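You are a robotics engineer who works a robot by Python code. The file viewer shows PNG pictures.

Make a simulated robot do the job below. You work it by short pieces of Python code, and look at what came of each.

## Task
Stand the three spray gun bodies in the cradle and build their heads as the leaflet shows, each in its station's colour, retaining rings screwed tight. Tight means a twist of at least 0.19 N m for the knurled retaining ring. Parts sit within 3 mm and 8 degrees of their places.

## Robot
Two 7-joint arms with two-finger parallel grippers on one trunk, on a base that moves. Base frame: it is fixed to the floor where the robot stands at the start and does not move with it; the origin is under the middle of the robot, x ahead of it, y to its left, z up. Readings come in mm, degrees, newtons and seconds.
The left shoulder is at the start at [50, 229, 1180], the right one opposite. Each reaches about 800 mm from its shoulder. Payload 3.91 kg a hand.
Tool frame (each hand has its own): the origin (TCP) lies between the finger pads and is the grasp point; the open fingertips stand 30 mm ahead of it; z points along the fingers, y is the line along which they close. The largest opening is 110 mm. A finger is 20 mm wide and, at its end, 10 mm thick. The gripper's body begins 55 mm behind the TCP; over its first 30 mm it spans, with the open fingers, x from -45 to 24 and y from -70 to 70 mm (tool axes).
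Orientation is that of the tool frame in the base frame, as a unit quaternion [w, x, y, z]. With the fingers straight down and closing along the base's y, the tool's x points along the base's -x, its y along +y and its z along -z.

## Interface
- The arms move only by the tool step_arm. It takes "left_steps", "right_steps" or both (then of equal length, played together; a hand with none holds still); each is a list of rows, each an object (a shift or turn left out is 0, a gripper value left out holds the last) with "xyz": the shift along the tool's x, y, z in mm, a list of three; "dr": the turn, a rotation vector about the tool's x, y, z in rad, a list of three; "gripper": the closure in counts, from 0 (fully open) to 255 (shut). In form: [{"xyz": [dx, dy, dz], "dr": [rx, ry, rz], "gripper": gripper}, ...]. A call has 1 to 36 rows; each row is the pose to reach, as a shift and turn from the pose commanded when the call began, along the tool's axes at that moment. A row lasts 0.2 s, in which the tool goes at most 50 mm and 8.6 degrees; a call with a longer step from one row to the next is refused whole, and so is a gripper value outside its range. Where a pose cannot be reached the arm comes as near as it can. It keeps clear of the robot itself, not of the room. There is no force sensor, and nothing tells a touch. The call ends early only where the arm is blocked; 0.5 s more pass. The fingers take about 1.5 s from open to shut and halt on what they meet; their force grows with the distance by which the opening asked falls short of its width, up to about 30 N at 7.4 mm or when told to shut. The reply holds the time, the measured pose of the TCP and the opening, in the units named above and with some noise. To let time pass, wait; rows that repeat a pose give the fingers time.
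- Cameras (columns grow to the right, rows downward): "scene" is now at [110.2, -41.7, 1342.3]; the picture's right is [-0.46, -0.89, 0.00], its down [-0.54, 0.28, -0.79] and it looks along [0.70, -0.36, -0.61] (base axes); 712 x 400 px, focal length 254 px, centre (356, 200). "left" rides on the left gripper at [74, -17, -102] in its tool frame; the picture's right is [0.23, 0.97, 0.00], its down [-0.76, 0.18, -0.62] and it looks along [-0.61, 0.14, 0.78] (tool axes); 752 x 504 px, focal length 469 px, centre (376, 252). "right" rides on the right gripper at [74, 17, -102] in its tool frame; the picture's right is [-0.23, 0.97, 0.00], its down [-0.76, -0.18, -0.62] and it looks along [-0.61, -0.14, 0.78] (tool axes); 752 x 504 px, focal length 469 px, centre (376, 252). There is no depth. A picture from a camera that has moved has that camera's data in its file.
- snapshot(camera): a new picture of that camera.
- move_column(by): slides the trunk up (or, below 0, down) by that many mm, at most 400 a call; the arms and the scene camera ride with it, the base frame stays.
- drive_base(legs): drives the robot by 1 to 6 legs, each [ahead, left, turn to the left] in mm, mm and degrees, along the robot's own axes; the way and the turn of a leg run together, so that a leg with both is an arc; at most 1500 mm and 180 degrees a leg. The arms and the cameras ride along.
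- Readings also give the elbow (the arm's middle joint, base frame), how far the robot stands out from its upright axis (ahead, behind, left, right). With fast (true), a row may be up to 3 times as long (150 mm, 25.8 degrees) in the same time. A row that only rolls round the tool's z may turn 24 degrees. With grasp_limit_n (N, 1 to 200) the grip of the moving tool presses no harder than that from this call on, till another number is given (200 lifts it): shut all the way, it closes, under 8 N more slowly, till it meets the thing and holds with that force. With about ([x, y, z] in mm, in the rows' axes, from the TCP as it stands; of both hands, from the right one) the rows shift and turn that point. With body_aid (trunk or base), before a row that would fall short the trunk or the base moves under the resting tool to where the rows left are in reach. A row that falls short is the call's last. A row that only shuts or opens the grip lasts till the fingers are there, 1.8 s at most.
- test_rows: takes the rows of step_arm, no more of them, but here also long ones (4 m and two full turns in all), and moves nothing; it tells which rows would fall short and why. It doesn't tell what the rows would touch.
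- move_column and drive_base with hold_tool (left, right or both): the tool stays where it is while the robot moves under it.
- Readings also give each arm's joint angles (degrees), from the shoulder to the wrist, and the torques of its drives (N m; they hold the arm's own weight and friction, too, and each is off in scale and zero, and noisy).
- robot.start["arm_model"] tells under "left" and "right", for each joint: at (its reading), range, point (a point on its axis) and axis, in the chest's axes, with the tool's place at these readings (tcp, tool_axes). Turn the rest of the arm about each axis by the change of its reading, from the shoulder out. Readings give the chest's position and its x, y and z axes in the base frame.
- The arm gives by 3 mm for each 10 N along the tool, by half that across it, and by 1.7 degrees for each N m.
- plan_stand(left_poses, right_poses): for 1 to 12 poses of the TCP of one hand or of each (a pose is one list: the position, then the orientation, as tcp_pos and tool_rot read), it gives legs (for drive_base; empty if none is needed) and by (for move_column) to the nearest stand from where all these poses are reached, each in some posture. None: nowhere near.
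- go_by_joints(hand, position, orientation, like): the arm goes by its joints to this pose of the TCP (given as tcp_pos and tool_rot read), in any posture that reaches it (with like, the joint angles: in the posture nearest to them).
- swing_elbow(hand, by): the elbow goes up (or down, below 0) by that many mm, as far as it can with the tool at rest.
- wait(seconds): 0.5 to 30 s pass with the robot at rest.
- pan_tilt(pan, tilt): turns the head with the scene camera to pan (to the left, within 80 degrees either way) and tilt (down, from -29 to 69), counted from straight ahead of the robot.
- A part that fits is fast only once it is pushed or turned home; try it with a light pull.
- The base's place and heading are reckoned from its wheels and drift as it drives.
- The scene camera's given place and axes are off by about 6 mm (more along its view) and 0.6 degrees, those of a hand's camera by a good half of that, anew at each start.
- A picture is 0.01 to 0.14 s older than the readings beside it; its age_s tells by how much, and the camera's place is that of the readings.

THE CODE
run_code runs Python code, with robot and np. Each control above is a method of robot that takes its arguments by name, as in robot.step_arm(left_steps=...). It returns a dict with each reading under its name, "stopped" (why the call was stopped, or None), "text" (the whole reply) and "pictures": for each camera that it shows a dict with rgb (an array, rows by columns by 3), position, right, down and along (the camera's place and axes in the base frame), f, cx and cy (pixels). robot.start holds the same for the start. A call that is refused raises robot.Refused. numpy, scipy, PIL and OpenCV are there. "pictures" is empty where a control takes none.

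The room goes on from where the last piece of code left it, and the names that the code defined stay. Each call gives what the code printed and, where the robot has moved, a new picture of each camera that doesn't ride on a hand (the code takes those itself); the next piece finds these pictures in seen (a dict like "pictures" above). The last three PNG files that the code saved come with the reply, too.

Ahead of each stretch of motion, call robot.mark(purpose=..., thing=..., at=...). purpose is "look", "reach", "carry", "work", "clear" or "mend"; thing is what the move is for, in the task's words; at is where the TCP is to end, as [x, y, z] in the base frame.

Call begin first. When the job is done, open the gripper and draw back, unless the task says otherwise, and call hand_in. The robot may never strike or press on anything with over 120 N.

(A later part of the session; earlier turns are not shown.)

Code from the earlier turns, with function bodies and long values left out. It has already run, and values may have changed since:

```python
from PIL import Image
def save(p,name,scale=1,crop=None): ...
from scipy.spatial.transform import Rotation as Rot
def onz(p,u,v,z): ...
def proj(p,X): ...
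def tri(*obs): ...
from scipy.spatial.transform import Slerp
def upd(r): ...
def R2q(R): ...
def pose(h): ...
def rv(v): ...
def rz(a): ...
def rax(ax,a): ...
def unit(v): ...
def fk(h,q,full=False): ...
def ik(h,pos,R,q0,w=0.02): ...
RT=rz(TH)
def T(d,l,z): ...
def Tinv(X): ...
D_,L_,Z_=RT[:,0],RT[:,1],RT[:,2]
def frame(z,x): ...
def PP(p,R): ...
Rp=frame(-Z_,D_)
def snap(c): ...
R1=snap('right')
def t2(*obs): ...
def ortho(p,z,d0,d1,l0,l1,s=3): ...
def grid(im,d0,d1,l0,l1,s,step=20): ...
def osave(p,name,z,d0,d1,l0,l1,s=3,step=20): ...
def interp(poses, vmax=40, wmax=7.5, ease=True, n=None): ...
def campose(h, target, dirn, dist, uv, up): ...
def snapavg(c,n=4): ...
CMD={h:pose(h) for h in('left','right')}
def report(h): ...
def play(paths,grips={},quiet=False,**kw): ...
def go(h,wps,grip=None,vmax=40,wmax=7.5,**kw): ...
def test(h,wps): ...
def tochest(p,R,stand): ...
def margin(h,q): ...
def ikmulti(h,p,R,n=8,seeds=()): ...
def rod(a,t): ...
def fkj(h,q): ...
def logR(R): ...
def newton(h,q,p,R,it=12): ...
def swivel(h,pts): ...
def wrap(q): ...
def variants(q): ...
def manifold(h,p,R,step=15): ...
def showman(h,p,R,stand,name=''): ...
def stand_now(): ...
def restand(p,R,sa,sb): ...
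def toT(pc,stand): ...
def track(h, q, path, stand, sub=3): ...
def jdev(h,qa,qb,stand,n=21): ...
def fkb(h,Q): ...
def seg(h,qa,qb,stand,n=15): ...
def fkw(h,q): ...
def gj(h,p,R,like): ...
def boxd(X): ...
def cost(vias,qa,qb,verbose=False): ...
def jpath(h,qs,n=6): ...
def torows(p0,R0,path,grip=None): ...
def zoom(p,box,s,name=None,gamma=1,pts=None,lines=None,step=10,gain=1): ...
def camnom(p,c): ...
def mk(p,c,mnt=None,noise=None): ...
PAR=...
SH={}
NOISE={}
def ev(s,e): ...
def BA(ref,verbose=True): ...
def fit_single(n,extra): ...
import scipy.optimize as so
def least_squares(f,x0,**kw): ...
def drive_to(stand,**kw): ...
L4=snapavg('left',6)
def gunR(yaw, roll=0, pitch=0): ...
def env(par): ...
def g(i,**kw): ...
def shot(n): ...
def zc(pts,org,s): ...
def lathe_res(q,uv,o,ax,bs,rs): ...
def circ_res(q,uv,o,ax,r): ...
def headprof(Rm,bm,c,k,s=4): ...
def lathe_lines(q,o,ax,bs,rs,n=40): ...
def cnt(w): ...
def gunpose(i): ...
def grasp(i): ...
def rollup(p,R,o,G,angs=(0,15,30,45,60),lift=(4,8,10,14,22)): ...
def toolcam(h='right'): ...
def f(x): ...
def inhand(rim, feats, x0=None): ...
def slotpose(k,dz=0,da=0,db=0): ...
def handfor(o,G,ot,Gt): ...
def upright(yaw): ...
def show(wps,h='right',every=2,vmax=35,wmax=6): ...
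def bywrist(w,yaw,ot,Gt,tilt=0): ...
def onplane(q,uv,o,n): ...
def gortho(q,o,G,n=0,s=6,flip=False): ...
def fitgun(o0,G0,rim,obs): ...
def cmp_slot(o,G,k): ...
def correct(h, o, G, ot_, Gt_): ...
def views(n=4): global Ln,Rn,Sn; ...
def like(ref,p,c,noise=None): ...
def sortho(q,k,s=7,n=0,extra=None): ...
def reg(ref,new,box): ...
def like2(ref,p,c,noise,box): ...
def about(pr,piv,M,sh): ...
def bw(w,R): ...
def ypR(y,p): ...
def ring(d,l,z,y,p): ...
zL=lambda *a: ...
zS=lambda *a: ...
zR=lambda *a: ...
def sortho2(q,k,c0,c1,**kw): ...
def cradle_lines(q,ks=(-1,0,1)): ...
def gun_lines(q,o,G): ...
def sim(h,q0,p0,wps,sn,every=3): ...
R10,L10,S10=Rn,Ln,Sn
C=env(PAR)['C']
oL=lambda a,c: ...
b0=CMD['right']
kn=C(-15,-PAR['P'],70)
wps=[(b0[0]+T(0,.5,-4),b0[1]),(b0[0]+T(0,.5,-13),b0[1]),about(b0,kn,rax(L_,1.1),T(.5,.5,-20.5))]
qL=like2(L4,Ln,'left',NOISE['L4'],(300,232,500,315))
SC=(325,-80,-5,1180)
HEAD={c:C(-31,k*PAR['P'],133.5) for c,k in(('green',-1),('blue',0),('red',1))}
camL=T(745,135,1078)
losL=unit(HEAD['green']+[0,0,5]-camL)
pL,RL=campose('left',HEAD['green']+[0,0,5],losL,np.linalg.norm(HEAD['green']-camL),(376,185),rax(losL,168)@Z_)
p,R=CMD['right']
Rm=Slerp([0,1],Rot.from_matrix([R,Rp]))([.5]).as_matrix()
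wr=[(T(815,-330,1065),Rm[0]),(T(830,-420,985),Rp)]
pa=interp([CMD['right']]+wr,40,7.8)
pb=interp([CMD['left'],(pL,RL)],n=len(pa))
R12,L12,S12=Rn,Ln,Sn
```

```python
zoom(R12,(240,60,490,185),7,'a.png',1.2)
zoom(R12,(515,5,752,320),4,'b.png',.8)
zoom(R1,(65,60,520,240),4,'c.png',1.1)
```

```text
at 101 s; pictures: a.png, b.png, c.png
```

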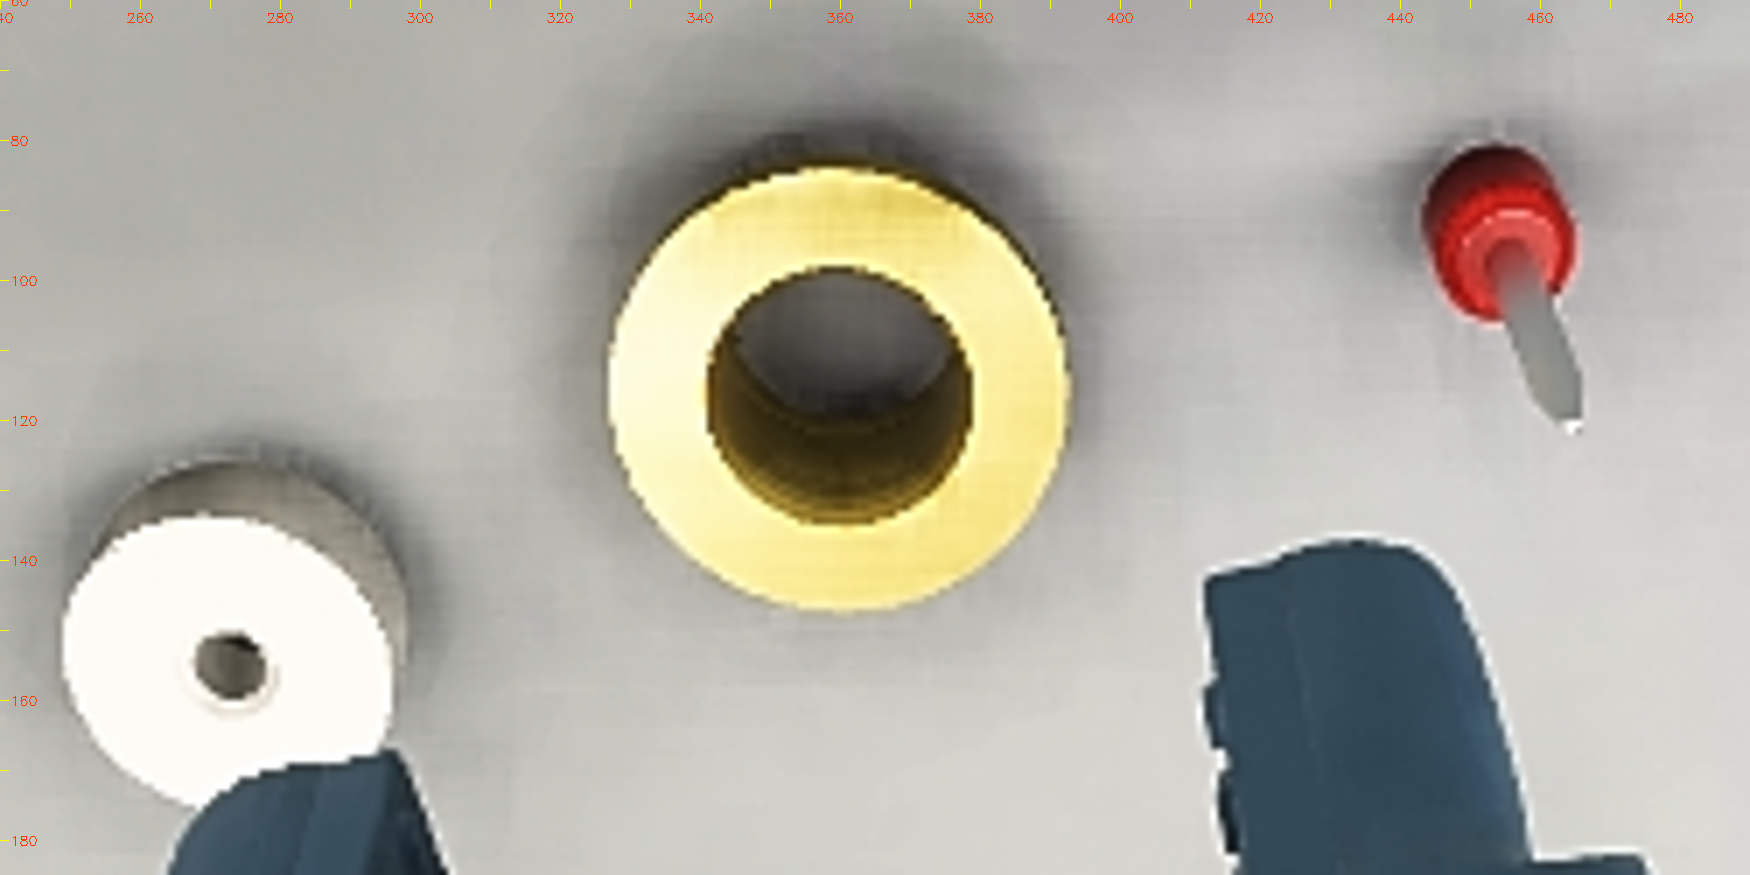

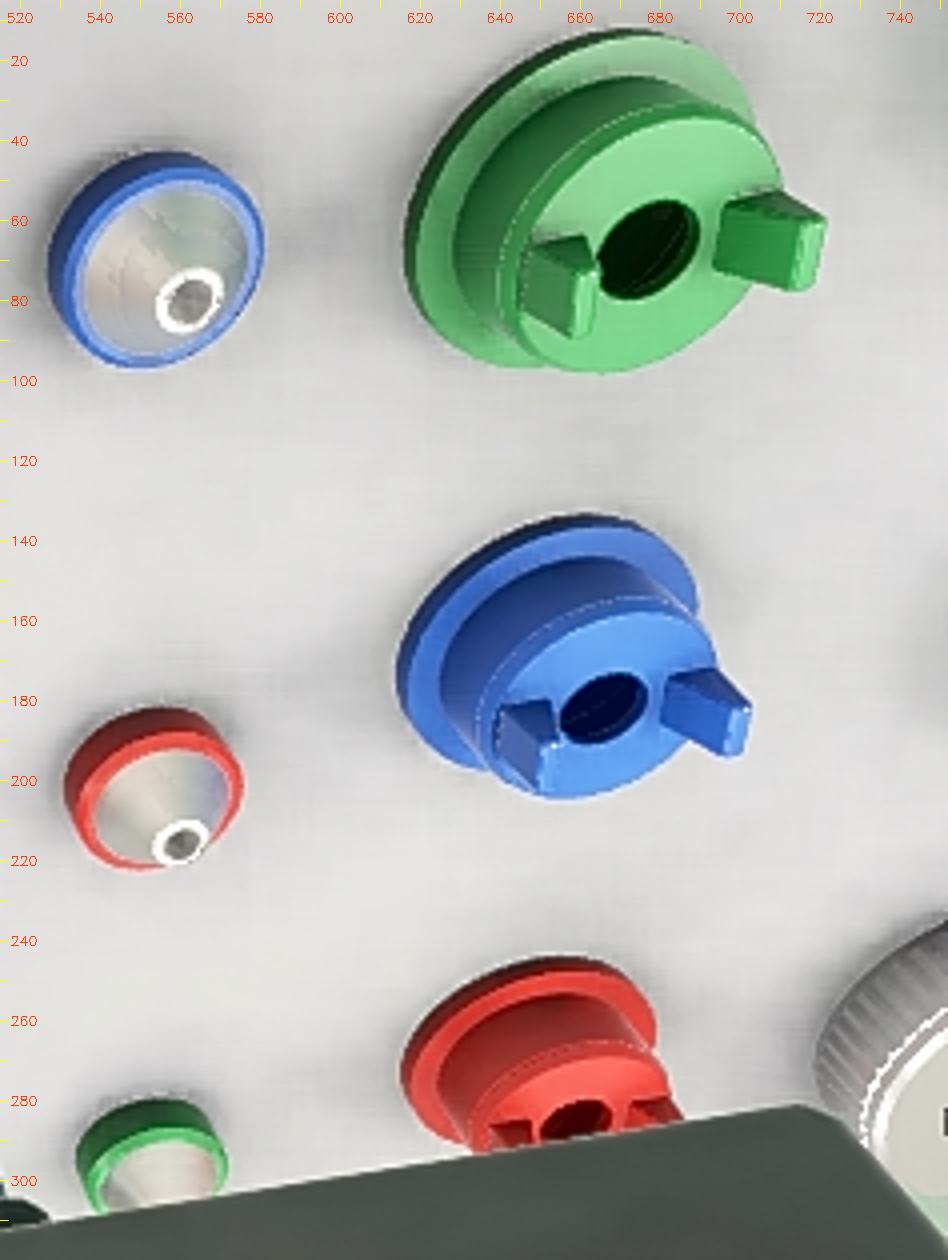

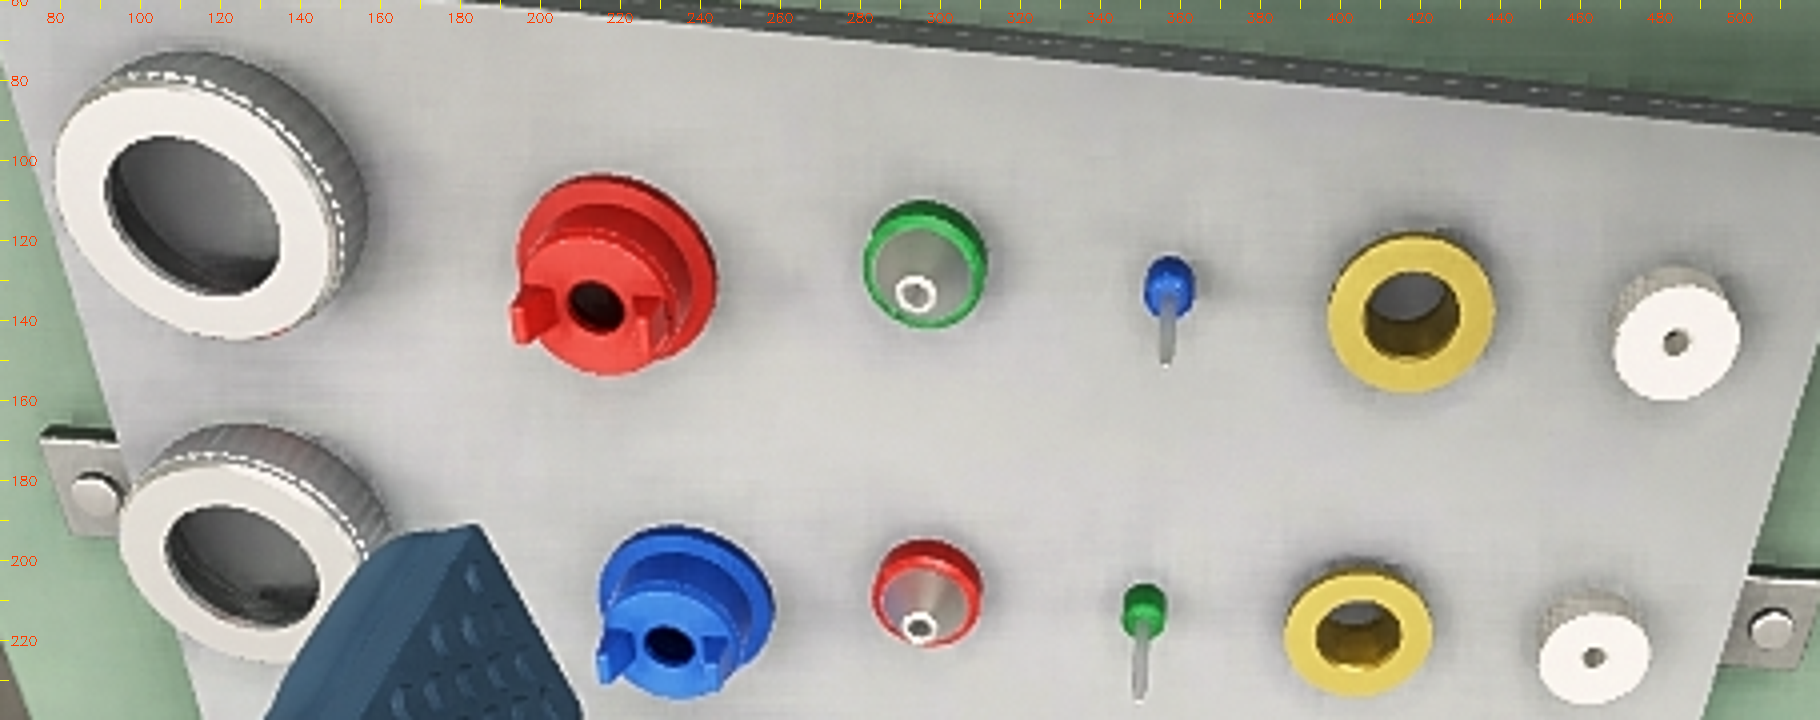

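```python
ROWD=[674,745,815]
for k,l,h in(('seal',-368,875),('sleeve',-416,875),('needle',-461,895),('nozzle',-506,882),('cap',-557,882),('ring',-635,881)):
    PAR[k+'z']=h
    for i in range(3):
        if (k,i) not in(('ring',2),): PAR['%s%dd'%(k,i)]=ROWD[i];PAR['%s%dl'%(k,i)]=l
for c,k in(('g',-1),('b',0),('r',1)): PAR['h%sd'%c]=794.5;PAR['h%sl'%c]=-115.6+95.2*k
PAR['hz']=995.7
def pt_(k,i,u,v,sd=.5): return ('T(%s%dd,%s%dl,%sz)'%(k,i,k,i,k),u,v,sd)
def hd_(c,u,v,sd=.5): return ('T(h%sd,h%sl,hz)'%(c,c),u,v,sd)
SH['R1'][3].extend([pt_('seal',0,484,145.5),pt_('seal',1,463.5,224.2),pt_('seal',2,445,279.7),pt_('sleeve',0,417.8,138.5),pt_('sleeve',1,404.5,218.5),pt_('sleeve',2,394.5,281.7),pt_('needle',0,356.5,151.3),pt_('needle',1,349.7,235.2),pt_('needle',2,344.5,300),pt_('nozzle',0,294,133.5),pt_('nozzle',1,294.8,217),pt_('nozzle',2,295.2,283),pt_('cap',0,214,136.5),pt_('cap',1,232.5,221.3),pt_('cap',2,242.2,274.6),pt_('ring',0,113.3,113.9),pt_('ring',1,125.6,201.6)])
SH['R12']=(R12,'right',4,[('C(trf,trb,trh)',171.5,71),('C(Pf,-Pw,0)',63.5,133.5,.7),('C(0,-P-Wo,0)',19,172,.7),pt_('seal',2,272.7,154.4),pt_('seal',0,340.2,335.2),pt_('sleeve',2,360,116),pt_('sleeve',1,391,234.5),pt_('needle',2,464.7,121.1),pt_('nozzle',2,562.3,79.8),pt_('nozzle',1,560,215.8),pt_('cap',2,677,67.3),pt_('cap',1,666,182.3),pt_('cap',0,659,285,1)])
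SH['L12']=(L12,'left',4,[pt_('seal',0,485.3,296),pt_('seal',1,422.9,279.1),pt_('sleeve',0,483.6,281.8),pt_('sleeve',1,426.4,266.4),pt_('ring',0,482,228.2),pt_('ring',1,439.8,216),hd_('g',377.8,193.6),hd_('b',346.2,227.3),hd_('r',286.2,293.8),('C(-Ln,-P-Wo,Hh)',521.3,312.2),('C(-Ln,-P+Wo,Hh)',526.7,333.8)])
SH['R10']=(R10,'right',3,[hd_('r',358.8,31.6,.8),hd_('b',389.6,217.6,.8),('C(-Ln,P+Wo,Hh)',188.6,135),('C(-Ln,P-Wo,Hh)',189.4,185.4),('C(0,P-Wo,Hh)',438.8,130,1)])
BA(4)
```

```text
{'d0': (824.21, 0.63), 'l0': (-115.5, 0.76), 'z0': (862.67, 0.54), 'yaw': (0.32, 0.12), 'P': (95.02, 0.16), 'Wo': (18.64, 0.06), 'Ln': (163.26, 0.29), 'Hh': (61.12, 0.18), 'Wi': (11.2, 0.07), 'He': (57.17, 0.31), 'Te': (7.58, 0.18), 'Pw': (149.2, 0.26), 'Pf': (13.52, 0.14), 'Pn': (-200.23, 0.36), 'r1f': (-9.4, 0.42), 'r1n': (-20.86, 0.22), 'r1h': (45.43, 0.42), 'r2f': (-45.15, 0.44), 'r2n': (-55.11, 0.29), 'r2h': (6.24, 0.47), 'r3f': (-137.89, 0.4), 'r3n': (-154.1, 0.6), 'r3h': (7.5, 0.42), 'Lw': (31.88, 0.12), 'Lf': (-171.12, 0.31), 'Lnn': (-194.66, 0.33), 'tra': (-189.67, 0.43), 'trb': (-219.66, 0.39), 'trf': (30.05, 0.31), 'trh': (3.15, 0.4), 'holeh': (32.03, 29.83), 'holeb': (-69.99, 19.4), 'holen': (7.53, 29.14), 'pinh': (-2.07, 28.83), 'pinb': (-67.66, 14.72), 'pinn': (8.98, 29.14), 'hk1h': (-32.15, 12.89), 'hk1b': (-30.1, 20.68), 'hk1n': (5.08, 29.14), 'hk2h': (-37.04, 16.72), 'hk2b': (-39.16, 22.21), 'hk2n': (4.14, 29.14), 'hk3h': (-29.57, 22.97), 'hk3b': (-53.89, 19.92), 'hk3n': (3.42, 29.14), 'neckh': (-13.63, 13.93), 'neckb': (-32.56, 16.09), 'neckn': (9.17, 29.14), 'trigh': (82.36, 19.58), 'trigb': (-45.9, 37.24), 'trign': (1.88, 29.15), 'spurh': (38.01, 51.35), 'spurb': (-120.46, 21.2), 'spurn': (-8.71, 29.37), 'g1d': (702.24, 14.77), 'g1l': (160.51, 1.63), 'g1y': (-3.61, 24.47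), 'g2d': (885.07, 14.75), 'g2l': (151.65, 1.7), 'g2y': (-12.34, 24.47), 'g3d': (1058.39, 14.7), 'g3l': (150.6, 2.36), 'g3y': (-0.58, 24.47), 'gz': (865.77, 29.15), 'Pt': (11.55, 0.4), 'lfd': (908.82, 1.0), 'lfl': (-26.51, 1.36), 'lfz': (857.36, 1.41), 'sealz': (874.33, 0.61), 'seal0d': (673.87, 0.56), 'seal0l': (-365.78, 0.55), 'seal1d': (745.9, 0.61), 'seal1l': (-365.56, 0.65), 'seal2d': (809.22, 0.5), 'seal2l': (-368.49, 0.56), 'sleevez': (872.04, 0.65), 'sleeve0d': (674.24, 0.59), 'sleeve0l': (-415.67, 0.62), 'sleeve1d': (746.39, 0.52), 'sleeve1l': (-415.41, 0.52), 'sleeve2d': (817.92, 0.48), 'sleeve2l': (-414.97, 0.53), 'needlez': (901.54, 0.76), 'needle0d': (674.82, 0.64), 'needle0l': (-460.64, 0.58), 'needle1d': (746.85, 0.72), 'needle1l': (-460.36, 0.6), 'needle2d': (817.66, 0.49), 'needle2l': (-460.17, 0.5), 'nozzlez': (883.14, 0.71), 'nozzle0d': (674.62, 0.65), 'nozzle0l': (-505.86, 0.59), 'nozzle1d': (746.59, 0.55), 'nozzle1l': (-505.3, 0.51), 'nozzle2d': (818.59, 0.49), 'nozzle2l': (-505.06, 0.52), 'capz': (883.28, 0.73), 'cap0d': (682.81, 0.65), 'cap0l': (-562.81, 0.57), 'cap1d': (755.65, 0.56), 'cap1l': (-556.06, 0.55), 'cap2d': (813.26, 0.51), 'cap2l': (-552.2, 0.55), 'ringz': (881.4, 1.04), 'ring0d': (673.68, 0.78), 'ring0l': (-631.19, 0.78), 'ring1d': (746.39, 0.86), 'ring1l': (-638.81, 0.84), 'hgd': (795.23, 0.77), 'hgl': (-212.96, 2.24), 'hbd': (794.99, 0.76), 'hbl': (-115.32, 0.94), 'hrd': (793.59, 0.85), 'hrl': (-20.08, 0.91), 'hz': (994.56, 0.55)}
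left [-1.63  1.94  3.21  0.35 -0.15  0.01] [0.92 0.62 0.73 0.07 0.08 0.07]
right [ 3.86  0.77  1.43  0.24  0.4  -0.03] [0.5  0.63 0.51 0.08 0.07 0.07]
scene [ 0.66 -2.51 13.24  0.36  0.08  0.14] [1.65 1.68 1.39 0.18 0.17 0.15]
L1 rms 0.56 worst C(r1n,P-Wi,0) [1.39 0.22] noise [ 0.11 -0.06 -0.01  0.   -0.06 -0.  ]
R1 rms 0.29 worst C(Pf,-Pw,0) [0.14 0.51] noise [-0.04  0.03 -0.1  -0.04  0.03 -0.01]
R3 rms 0.55 worst C(Pf,-Pw,0) [1.3  0.14] noise [ 0.02  0.06  0.14 -0.01 -0.    0.  ]
L3 rms 0.47 worst C(0,P-Wo,Hh) [ 0.81 -0.4 ] noise [-0.08 -0.04 -0.02 -0.01  0.01  0.01]
S3 rms 0.73 worst C(r2n,P+Wi,0) [-1.79 -0.19] noise [-0.16  0.07  0.53 -0.03 -0.01  0.04]
R4 rms 0.52 worst C(Pf,Pw,0) [0.24 1.22] noise [-0.06  0.12  0.11  0.01  0.02 -0.01]
L4 rms 0.68 worst C(Pn,Pw,0) [ 0.36 -1.44] noise [ 0.02 -0.11  0.06 -0.06 -0.02  0.02]
S4 rms 0.45 worst C(Lnn,P+Lw,0) [0.3  0.76] noise [ 0.38 -0.1  -0.51  0.03 -0.03 -0.06]
R12 rms 0.50 worst C(Pf,-Pw,0) [-1.04  0.39] noise [-0.   -0.22 -0.1  -0.04 -0.    0.  ]
L12 rms 0.33 worst T(sleeve0d,sleeve0l,sleevez) [-0.25 -0.5 ] noise [ 0.01  0.22  0.   -0.01  0.02 -0.02]
R10 rms 0.65 worst C(0,P-Wo,Hh) [ 0.54 -1.16] noise [-0.    0.   -0.07 -0.02 -0.03 -0.  ]
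{1: array([ 0.48, -2.37, -0.17]), 2: array([ 1.19, -0.39, -0.05]), 3: array([ 2.25, -0.5 ,  0.07]), 4: array([0., 0., 0.])}
at 101 s; pictures: none, as the robot has not moved
```

```python
from scipy.ndimage import map_coordinates,gaussian_filter
def circ_pts(o,r,ang,ax=Z_):
    u=unit(D_-ax*(D_@ax));v=np.cross(ax,u);t=np.radians(ang);return o+r*(np.outer(np.cos(t),u)+np.outer(np.sin(t),v))
def edges(q,o,r,ang,w=4,ax=Z_,pol=0,chan=None):
    img=q.get('_f')
    if img is None or q.get('_id')!=id(q['rgb']):
        img=gaussian_filter(q['rgb'].astype(np.float32),(.6,.6,0));q['_f']=img;q['_id']=id(q['rgb'])
    ang=np.asarray(ang,float);uv=proj(q,circ_pts(o,r,ang,ax));tg=proj(q,circ_pts(o,r,ang+.5,ax))-uv
    n=np.stack([tg[:,1],-tg[:,0]],1);n/=np.linalg.norm(n,axis=1)[:,None];n*=np.sign(np.sum(n*(uv-proj(q,o)),1))[:,None]
    s=np.arange(-w-.5,w+.51,.25);X=uv[:,None]+s[None,:,None]*n[:,None]
    V=np.stack([map_coordinates(img[...,c],[X[...,1]-.5,X[...,0]-.5],order=1,mode='nearest') for c in range(3)],-1)
    dV=V[:,4:]-V[:,:-4];s2=s[2:-2]
    if chan is not None: g=dV@np.array(chan,float)
    elif pol: g=dV.mean(-1)*pol
    else: g=np.linalg.norm(dV,axis=-1)/1.7
    k=np.clip(g.argmax(1),2,len(s2)-3);i=np.arange(len(k));gm=g[i,k]
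    den=g[i,k-2]-2*gm+g[i,k+2];off=np.where(den<0,.5*(g[i,k-2]-g[i,k+2])/np.minimum(den,-1e-6),0)*.5
    return uv+(s2[k]+np.clip(off,-.5,.5))[:,None]*n,gm
def cres(q,uv,o,r,ax=Z_):
    d=q['along']+np.outer((uv[:,0]-q['cx'])/q['f'],q['right'])+np.outer((uv[:,1]-q['cy'])/q['f'],q['down']);c=np.array(q['position'])
    X=c+d*(((o-c)@ax)/(d@ax))[:,None];w=X-o;nw=np.linalg.norm(w,axis=1);wu=w/nw[:,None];du=d/np.linalg.norm(d,axis=1)[:,None]
    tg=np.cross(ax,wu);nn=np.cross(tg,du);nn/=np.linalg.norm(nn,axis=1)[:,None]
    return (nw-r)*np.abs(np.sum(nn*wu,1))
def fitc(q,o,r,ang=np.arange(0,360,6),free='dl',w=(5,2.5,1.5),ax=Z_,thr=6,verbose=True,name='',**kw):
    o=np.array(o,float);dirs={'d':D_,'l':L_,'z':Z_,'x':np.array([1.,0,0]),'y':np.array([0,1.,0])}
    for ww in w:
        uv,g=edges(q,o,r,ang,ww,ax,**kw);uv=uv[g>thr]
        def un(x): return o+sum(dirs[c]*v for c,v in zip(free,x) if c!='r'),r+sum(v for c,v in zip(free,x) if c=='r')
        s=so.least_squares(lambda x:cres(q,uv,*un(x),ax),np.zeros(len(free)),loss='cauchy',f_scale=.15)
        o,r=un(s.x)
    if verbose: print(name,np.round(Tinv(o),2),'r %.2f'%r,'n %d/%d'%((np.abs(s.fun)<.25).sum(),len(ang)),'med %.2f'%np.median(np.abs(s.fun)))
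    return o,r
def part(k,i): return T(PAR['%s%dd'%(k,i)],PAR['%s%dl'%(k,i)],PAR[k+'z'])
def cl(q,o,r,ax=Z_): return proj(q,circ_pts(o,r,np.arange(0,361,6),ax))
q=shot('R12');FAR=np.arange(-70,71,4);ln=[]
def F(name,o,r,**kw):
    o,r=fitc(q,o,r,name=name,**kw);ln.append(cl(q,o,r));return o,r
o,r=F('seal top',part('seal',2),11,free='dlr',ang=np.arange(-120,180,5));F('seal hole',o-[0,0,1],2.3,free='zr');F('seal bot',o-[0,0,8.5],r,free='z',ang=np.arange(-80,30,4))
o,r=F('sleeve top',part('sleeve',2),15,free='dlr',ang=np.arange(60,300,5));F('sleeve top far',o,r,free='z',ang=np.arange(-50,50,4),pol=-1,w=(2,));o2_,r2=F('sleeve bore',o,8.6,free='r');F('sleeve bore bottom',o-[0,0,16],r2,free='z',ang=np.arange(130,230,4));F('flange bottom',o-[0,0,3],r,free='z',ang=np.arange(-50,30,4),chan=[-1,-1,2],w=(2.5,1.5))
o=part('needle',2);o,r=F('collar',o-[0,0,27],4.4,free='dlr',ang=np.arange(70,290,8),chan=[-1,1,1]);F('collar bot',o-[0,0,7],r,free='z',ang=np.arange(-60,60,8),chan=[-1,1,1])
o,r=F('nozzle tip',part('nozzle',2),3.4,free='dlr',pol=-1,w=(2,1.5));F('nozzle hole',o,2,free='r',pol=1,w=(2,1.5));o3,r3=F('nozzle collar',o-[0,0,10],10.5,free='zr',ang=np.arange(130,300,6),chan=[1,0,-1]);F('nozzle collar bot',o3-[0,0,6],r3,free='z',ang=np.arange(-30,80,6),chan=[1,0,-1])
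o,r=F('cap hole',part('cap',2),4.8,free='dlr',pol=1);o4,r4=F('cap body',o-[0,0,1],13.5,free='r',ang=np.arange(170,240,4));F('cap flange bot',o-[0,0,17.4],17.5,free='r',ang=np.arange(-20,110,4),pol=1)
zoom(R12,(240,0,752,185),3.5,'a.png',1.,lines=ln,step=20)
ln=[];q=shot('R1');o,r=F('ring hole',part('ring',0),14,free='dlr',pol=1);F('ring outer',o-[0,0,15.5],24,free='r',ang=np.arange(100,200,4),pol=1)
zoom(R1,(65,60,180,160),8,'b.png',1.1,lines=ln)
```

```text
seal top [ 808.59 -368.13  874.33] r 11.58 n 55/60 med 0.08
seal hole [ 808.59 -368.13  873.84] r 2.53 n 60/60 med 0.07
seal bot [ 808.59 -368.13  865.46] r 11.58 n 25/28 med 0.07
sleeve top [ 817.39 -414.8   872.04] r 15.56 n 48/48 med 0.05
sleeve top far [ 817.39 -414.8   872.14] r 15.56 n 25/25 med 0.05
sleeve bore [ 817.39 -414.8   872.04] r 9.12 n 60/60 med 0.08
sleeve bore bottom [ 817.39 -414.8   852.85] r 9.12 n 12/25 med 0.11
flange bottom [ 817.39 -414.8   870.57] r 15.56 n 17/20 med 0.10
collar [ 818.45 -459.98  874.54] r 4.56 n 24/28 med 0.09
collar bot [ 818.45 -459.98  867.51] r 4.56 n 15/15 med 0.04
nozzle tip [ 818.41 -505.04  883.14] r 3.51 n 60/60 med 0.06
nozzle hole [ 818.41 -505.04  883.14] r 2.31 n 56/60 med 0.09
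nozzle collar [ 818.41 -505.04  873.63] r 10.95 n 29/29 med 0.04
nozzle collar bot [ 818.41 -505.04  873.01] r 10.95 n 19/19 med 0.04
cap hole [ 813.11 -552.18  883.28] r 5.15 n 56/60 med 0.03
cap body [ 813.11 -552.18  882.28] r 13.83 n 16/18 med 0.07
cap flange bot [ 813.11 -552.18  865.88] r 17.99 n 33/33 med 0.04
ring hole [ 674.08 -631.19  881.4 ] r 14.37 n 55/60 med 0.05
ring outer [ 674.08 -631.19  865.9 ] r 24.06 n 20/25 med 0.12
at 101 s; pictures: a.png, b.png
```

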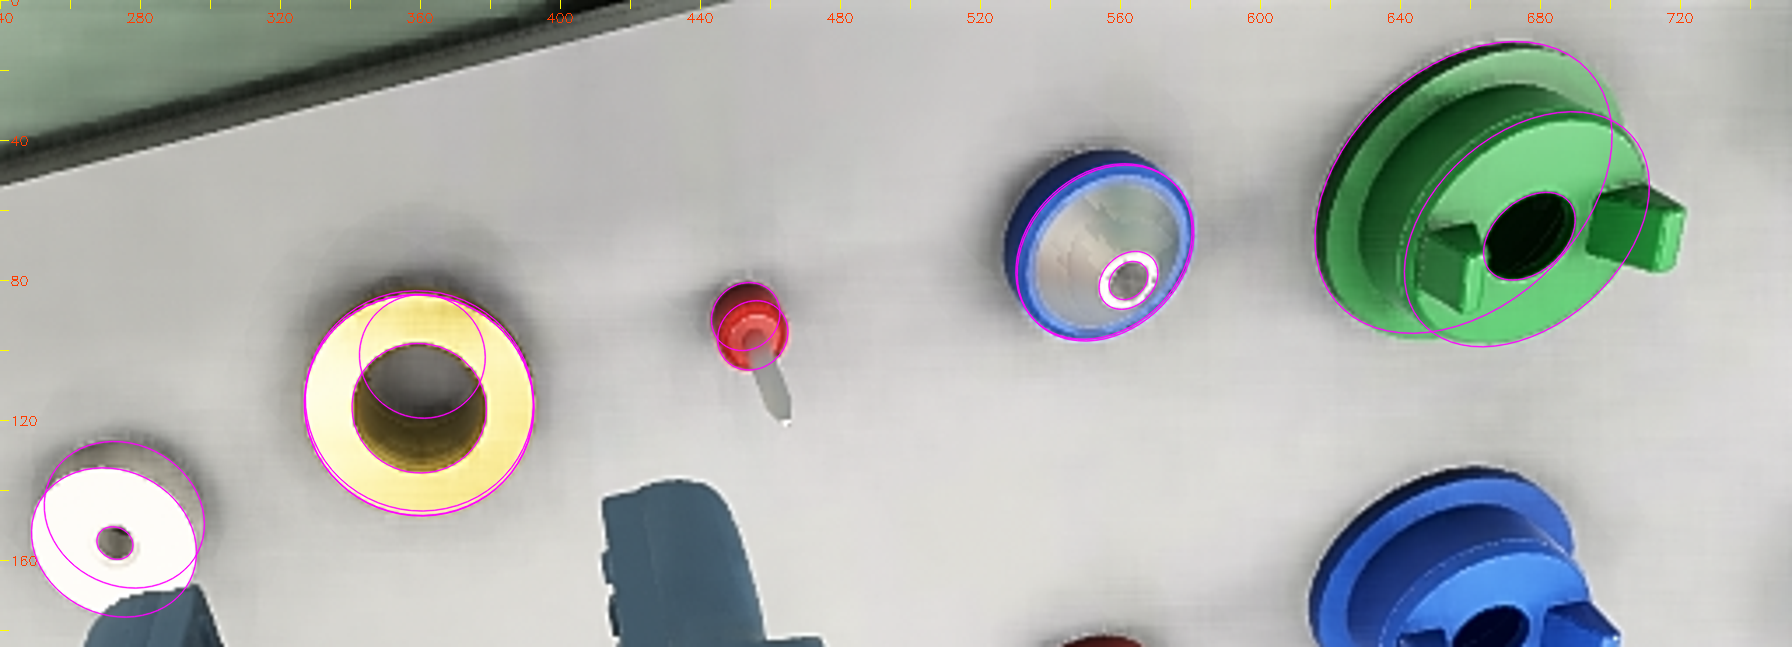

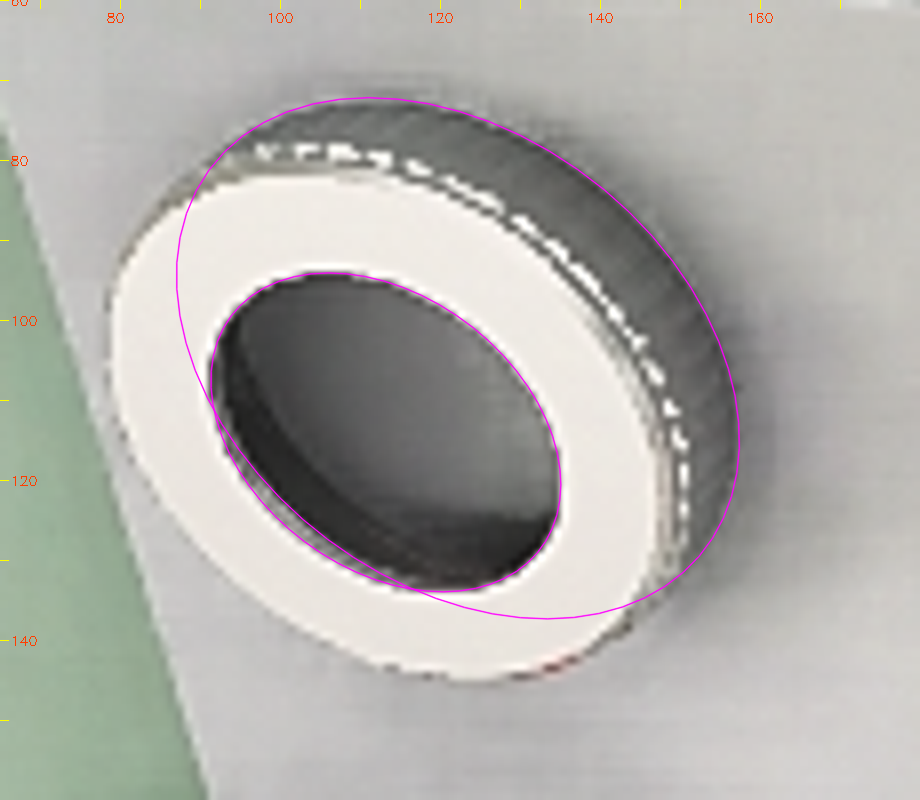

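```python
def settle(h='right'):
    upd(robot.wait(seconds=.5));return pose(h)
def err(h='right'): return pose(h)[0]-CMD[h][0]
def cam(n=4,c='right'):
    p=snapavg(c,n);return mk(p,c)
tp=T(808.7,-368.2,874.3-4.5+30)
robot.mark(purpose='reach',thing='white seal',at=tp.tolist())
r=go('right',[(tp+T(3,-8,45),Rp),(tp+[0,0,14],Rp),(tp+[0,0,1.5],Rp)],vmax=35)
settle();report('right')
q=cam();ln=[]
o,rr=F('seal top',part('seal',2),11.55,free='dlr',ang=np.arange(0,360,5));F('seal bot',o-[0,0,8.7],rr,free='z',ang=np.arange(-60,50,4))
print('part - tcp',Tinv(o-pose('right')[0]))
zoom(q,(240,70,480,250),5,'a.png',1.,lines=ln)
```

```text
right t=102.6 T [ 808.55 -369.49  901.4 ] meas-cmd [-0.15 -1.29  0.1 ] [ 0.13 -0.09  0.24] w 34.5 q [103.6, 38.8, -126.3, 88.0, -77.2, 63.1, 37.2] tq [14.01, 0.3, 5.16, -1.65, -0.07, -0.11, 0.18] elb [ 580.08 -515.64 1223.5 ] chest 1174.6
right t=103.1 T [ 808.52 -369.72  901.8 ] meas-cmd [-0.18 -1.52  0.5 ] [ 0.13 -0.09  0.24] w 34.5 q [103.6, 38.8, -126.3, 88.1, -77.1, 63.1, 37.2] tq [14.24, 0.24, 5.19, -1.67, -0.06, 0.03, 0.2] elb [ 586.33 -515.07 1225.1 ] chest 1174.6
seal top [ 808.45 -369.44  874.33] r 12.54 n 8/72 med 0.16
numpy/_core/fromnumeric.py:3860: RuntimeWarning: Mean of empty slice.
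  return _methods._mean(a, axis=axis, dtype=dtype,
numpy/_core/_methods.py:144: RuntimeWarning: invalid value encountered in scalar divide
  ret = ret.dtype.type(ret / rcount)
seal bot [ 808.45 -369.44  865.63] r 12.54 n 0/28 med nan
part - tcp [ -0.06   0.28 -27.47]
at 103 s; pictures: scene, a.png
```

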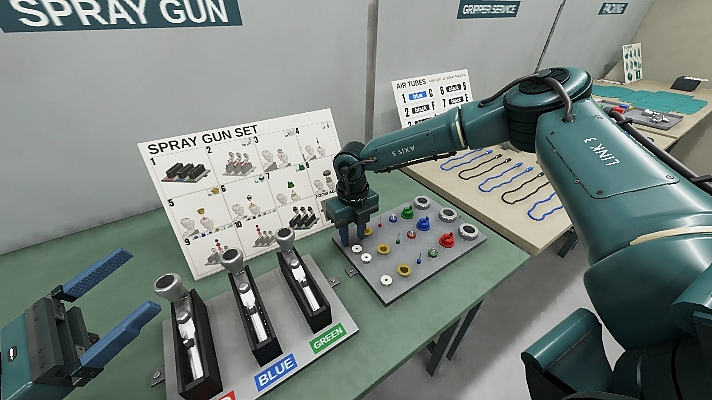

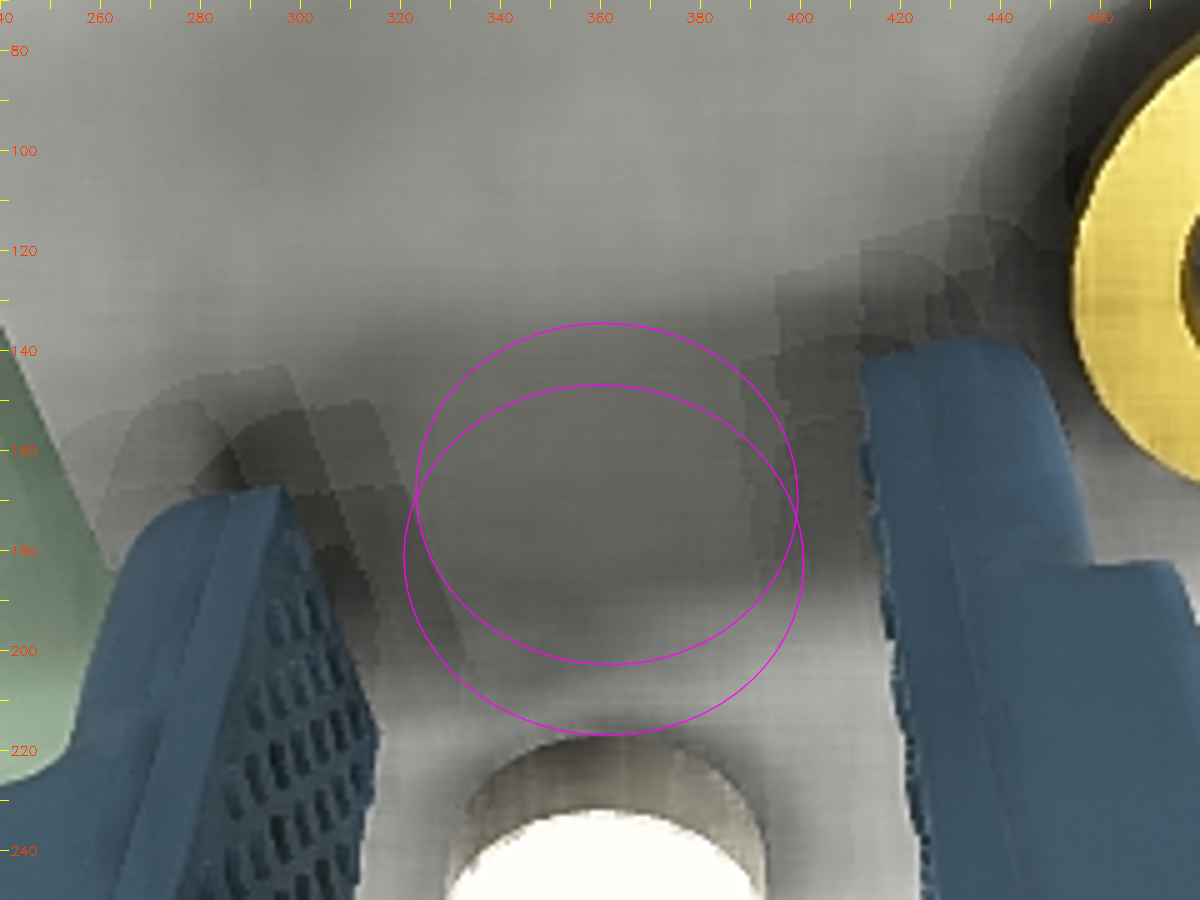

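```python
zoom(q,(0,0,752,400),2,'a.png',1.,pts=proj(q,[part(k,i) for k in('seal','sleeve','needle') for i in range(3)]),step=50)
Sn=snapavg('scene');zoom(Sn,(320,180,460,310),8,'b.png',pts=proj(mk(Sn,'scene'),[part(k,i) for k in('seal','sleeve') for i in range(3)]))
zoom(S12,(320,180,460,310),8,'c.png')
print(Tinv(onz(q,361,260,874.3)))
```

```text
[ 778.44 -362.11  874.3 ]
at 103 s; pictures: a.png, b.png, c.png
```

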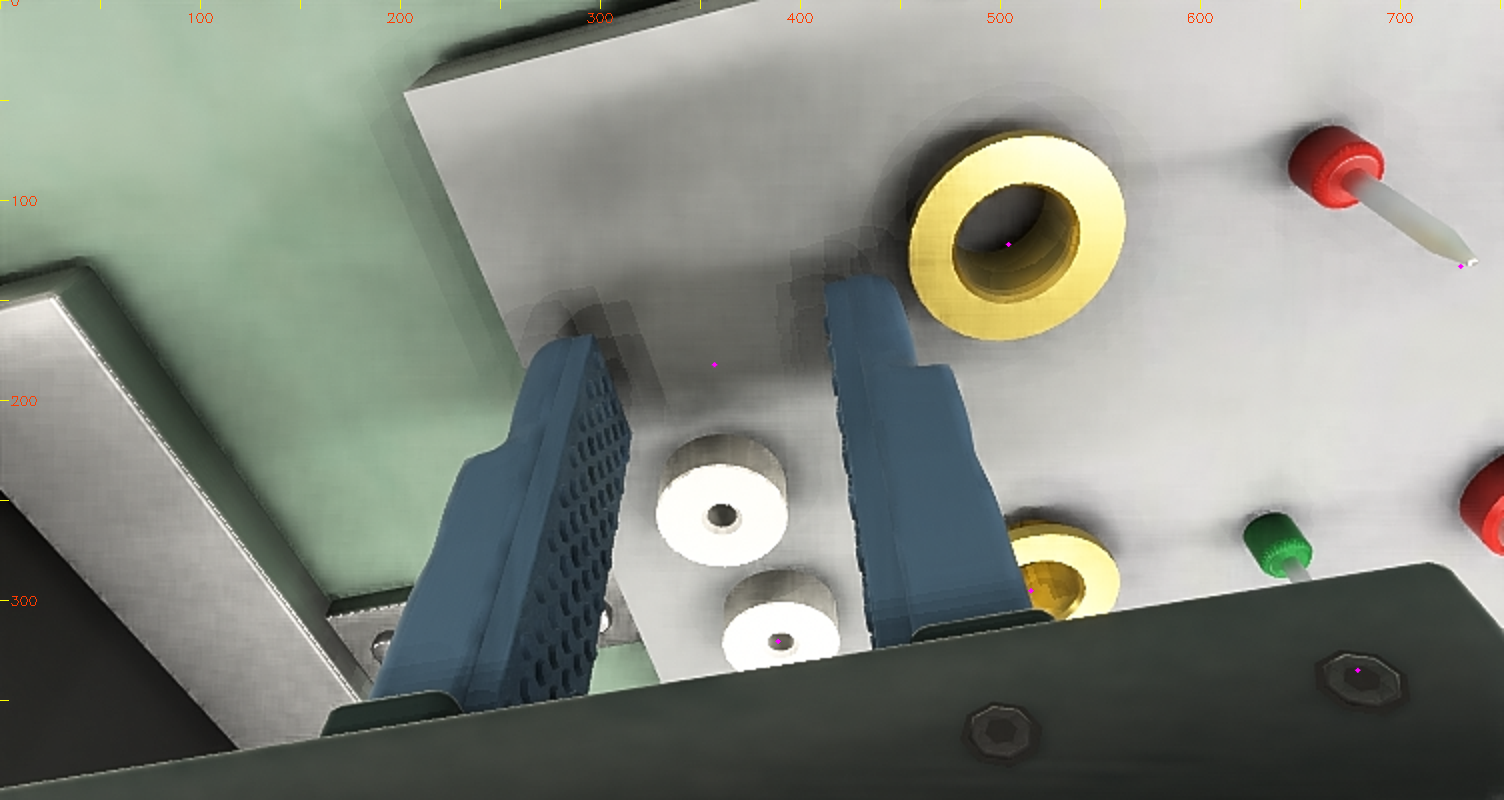

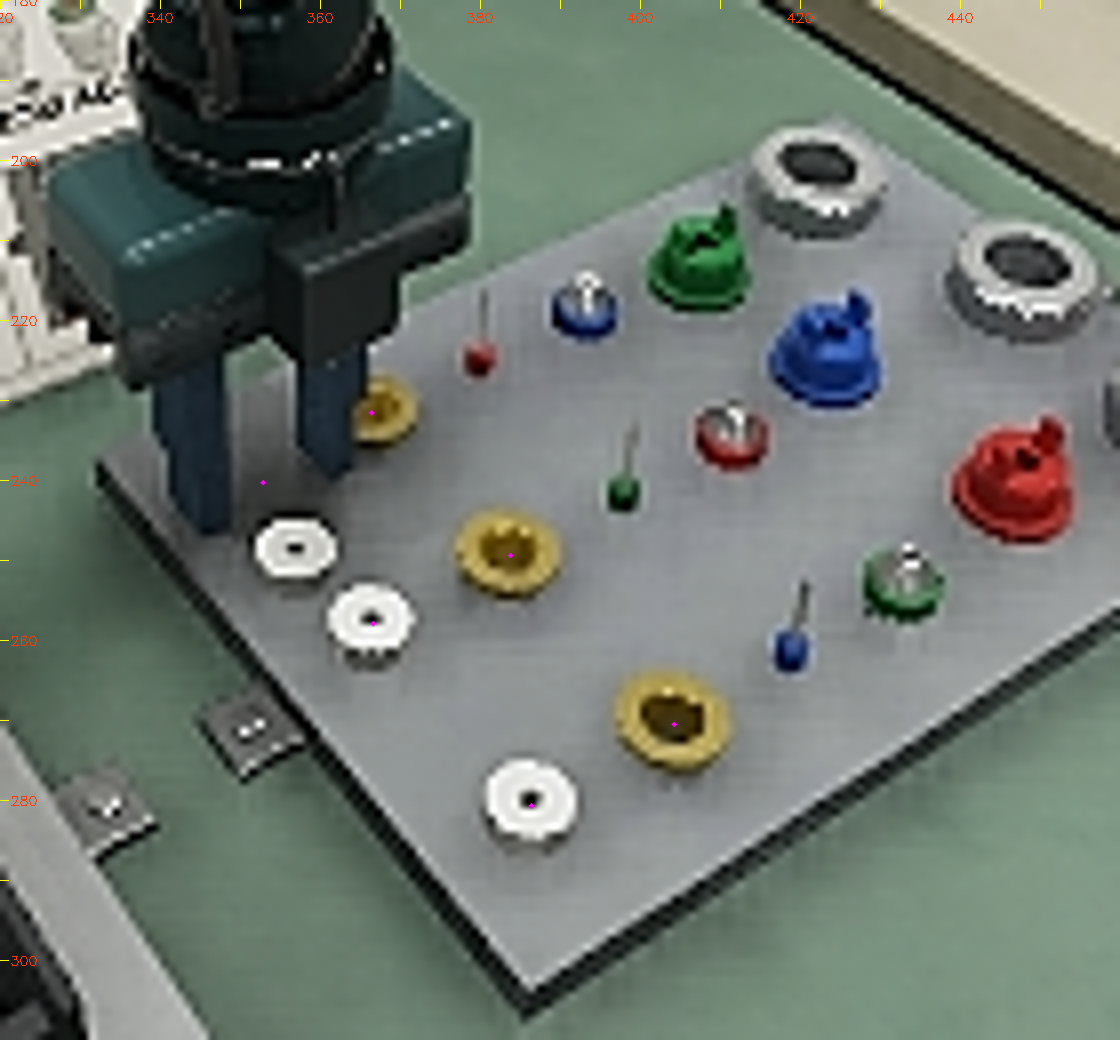

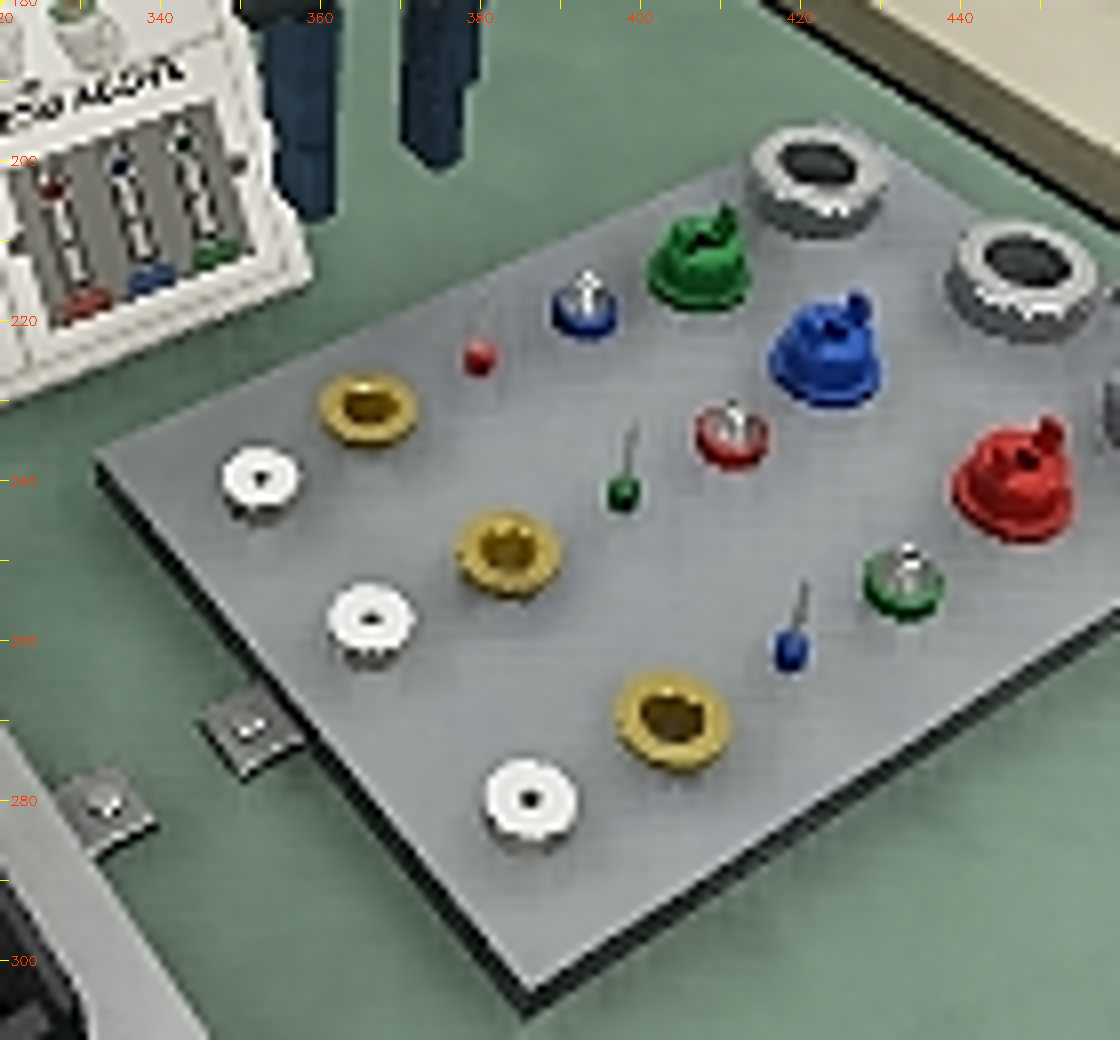

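```python
TC=toolcam();R13=q
fo=[(109.9,(541.0,115.2),(183.8,191)),(62.4,(459,132.8),(254.4,176.3)),(34.5,(412,142.4),(296.5,167.2))]
def f(x): return np.concatenate([np.r_[proj(TC,[x[0],w/2+x[2]+x[3],x[1]])-a,proj(TC,[x[0],-w/2-x[2]+x[3],x[1]])-b] for w,a,b in fo])
s=so.least_squares(f,[10,30,0,0]);print('finger corner x,z,pad,yoff',s.x,s.fun)
def f(x): return np.r_[proj(TC,[x[0],34.5/2*-1-s.x[2]+s.x[3],s.x[1]])-np.array([315.6,216.5])]
print('other corner',so.least_squares(f,[-10]).x)
ln=[]
o,rr=F('seal top',onz(q,361,258,874.3),11.55,free='dlr',ang=np.arange(0,360,5));SE=o
F('seal1 top',part('seal',1),11.55,free='dlr',ang=np.arange(-100,100,5))
F('sleeve2',part('sleeve',2)+T(1,-1,0),15.56,free='dlr',ang=np.arange(90,280,5));F('sleeve2 bore',part('sleeve',2)+T(1,-1,0),9.12,free='dlr')
print(Tinv(onz(q,736.5,131,901.5)),Tinv(onz(q,201.5,46.3,865.8)),Tinv(env(PAR)['C'](PAR['trf'],PAR['trb'],PAR['trh'])))
q12=shot('R12')
print(tri((q,736.5,131),(q12,464.7,121.1),(shot('R1'),344.5,300)),T(817.66,-460.17,901.54))
zoom(q,(280,50,752,340),3,'a.png',1.,lines=ln,step=20)
```

```text
finger corner x,z,pad,yoff [ 9.52 28.5   0.84 -0.21] [ 0.27  0.06  0.33 -0.05 -0.26 -0.05 -0.38 -0.16  0.03  0.25  0.01 -0.06]
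other corner [-9.39]
seal top [ 778.93 -362.24  874.3 ] r 11.63 n 70/72 med 0.06
seal1 top [ 745.02 -365.98  874.33] r 11.61 n 40/40 med 0.04
sleeve2 [ 817.55 -416.01  872.04] r 15.60 n 38/38 med 0.04
sleeve2 bore [ 817.47 -415.99  872.04] r 9.23 n 60/60 med 0.04
[ 817.91 -461.44  901.5 ] [ 855.79 -335.45  865.8 ] [ 855.47 -335.    865.82]
(array([ 623.42, -701.62,  901.8 ]), [4.3, 0.7, 0.6]) [ 623.3  -701.3   901.54]
at 103 s; pictures: a.png
```

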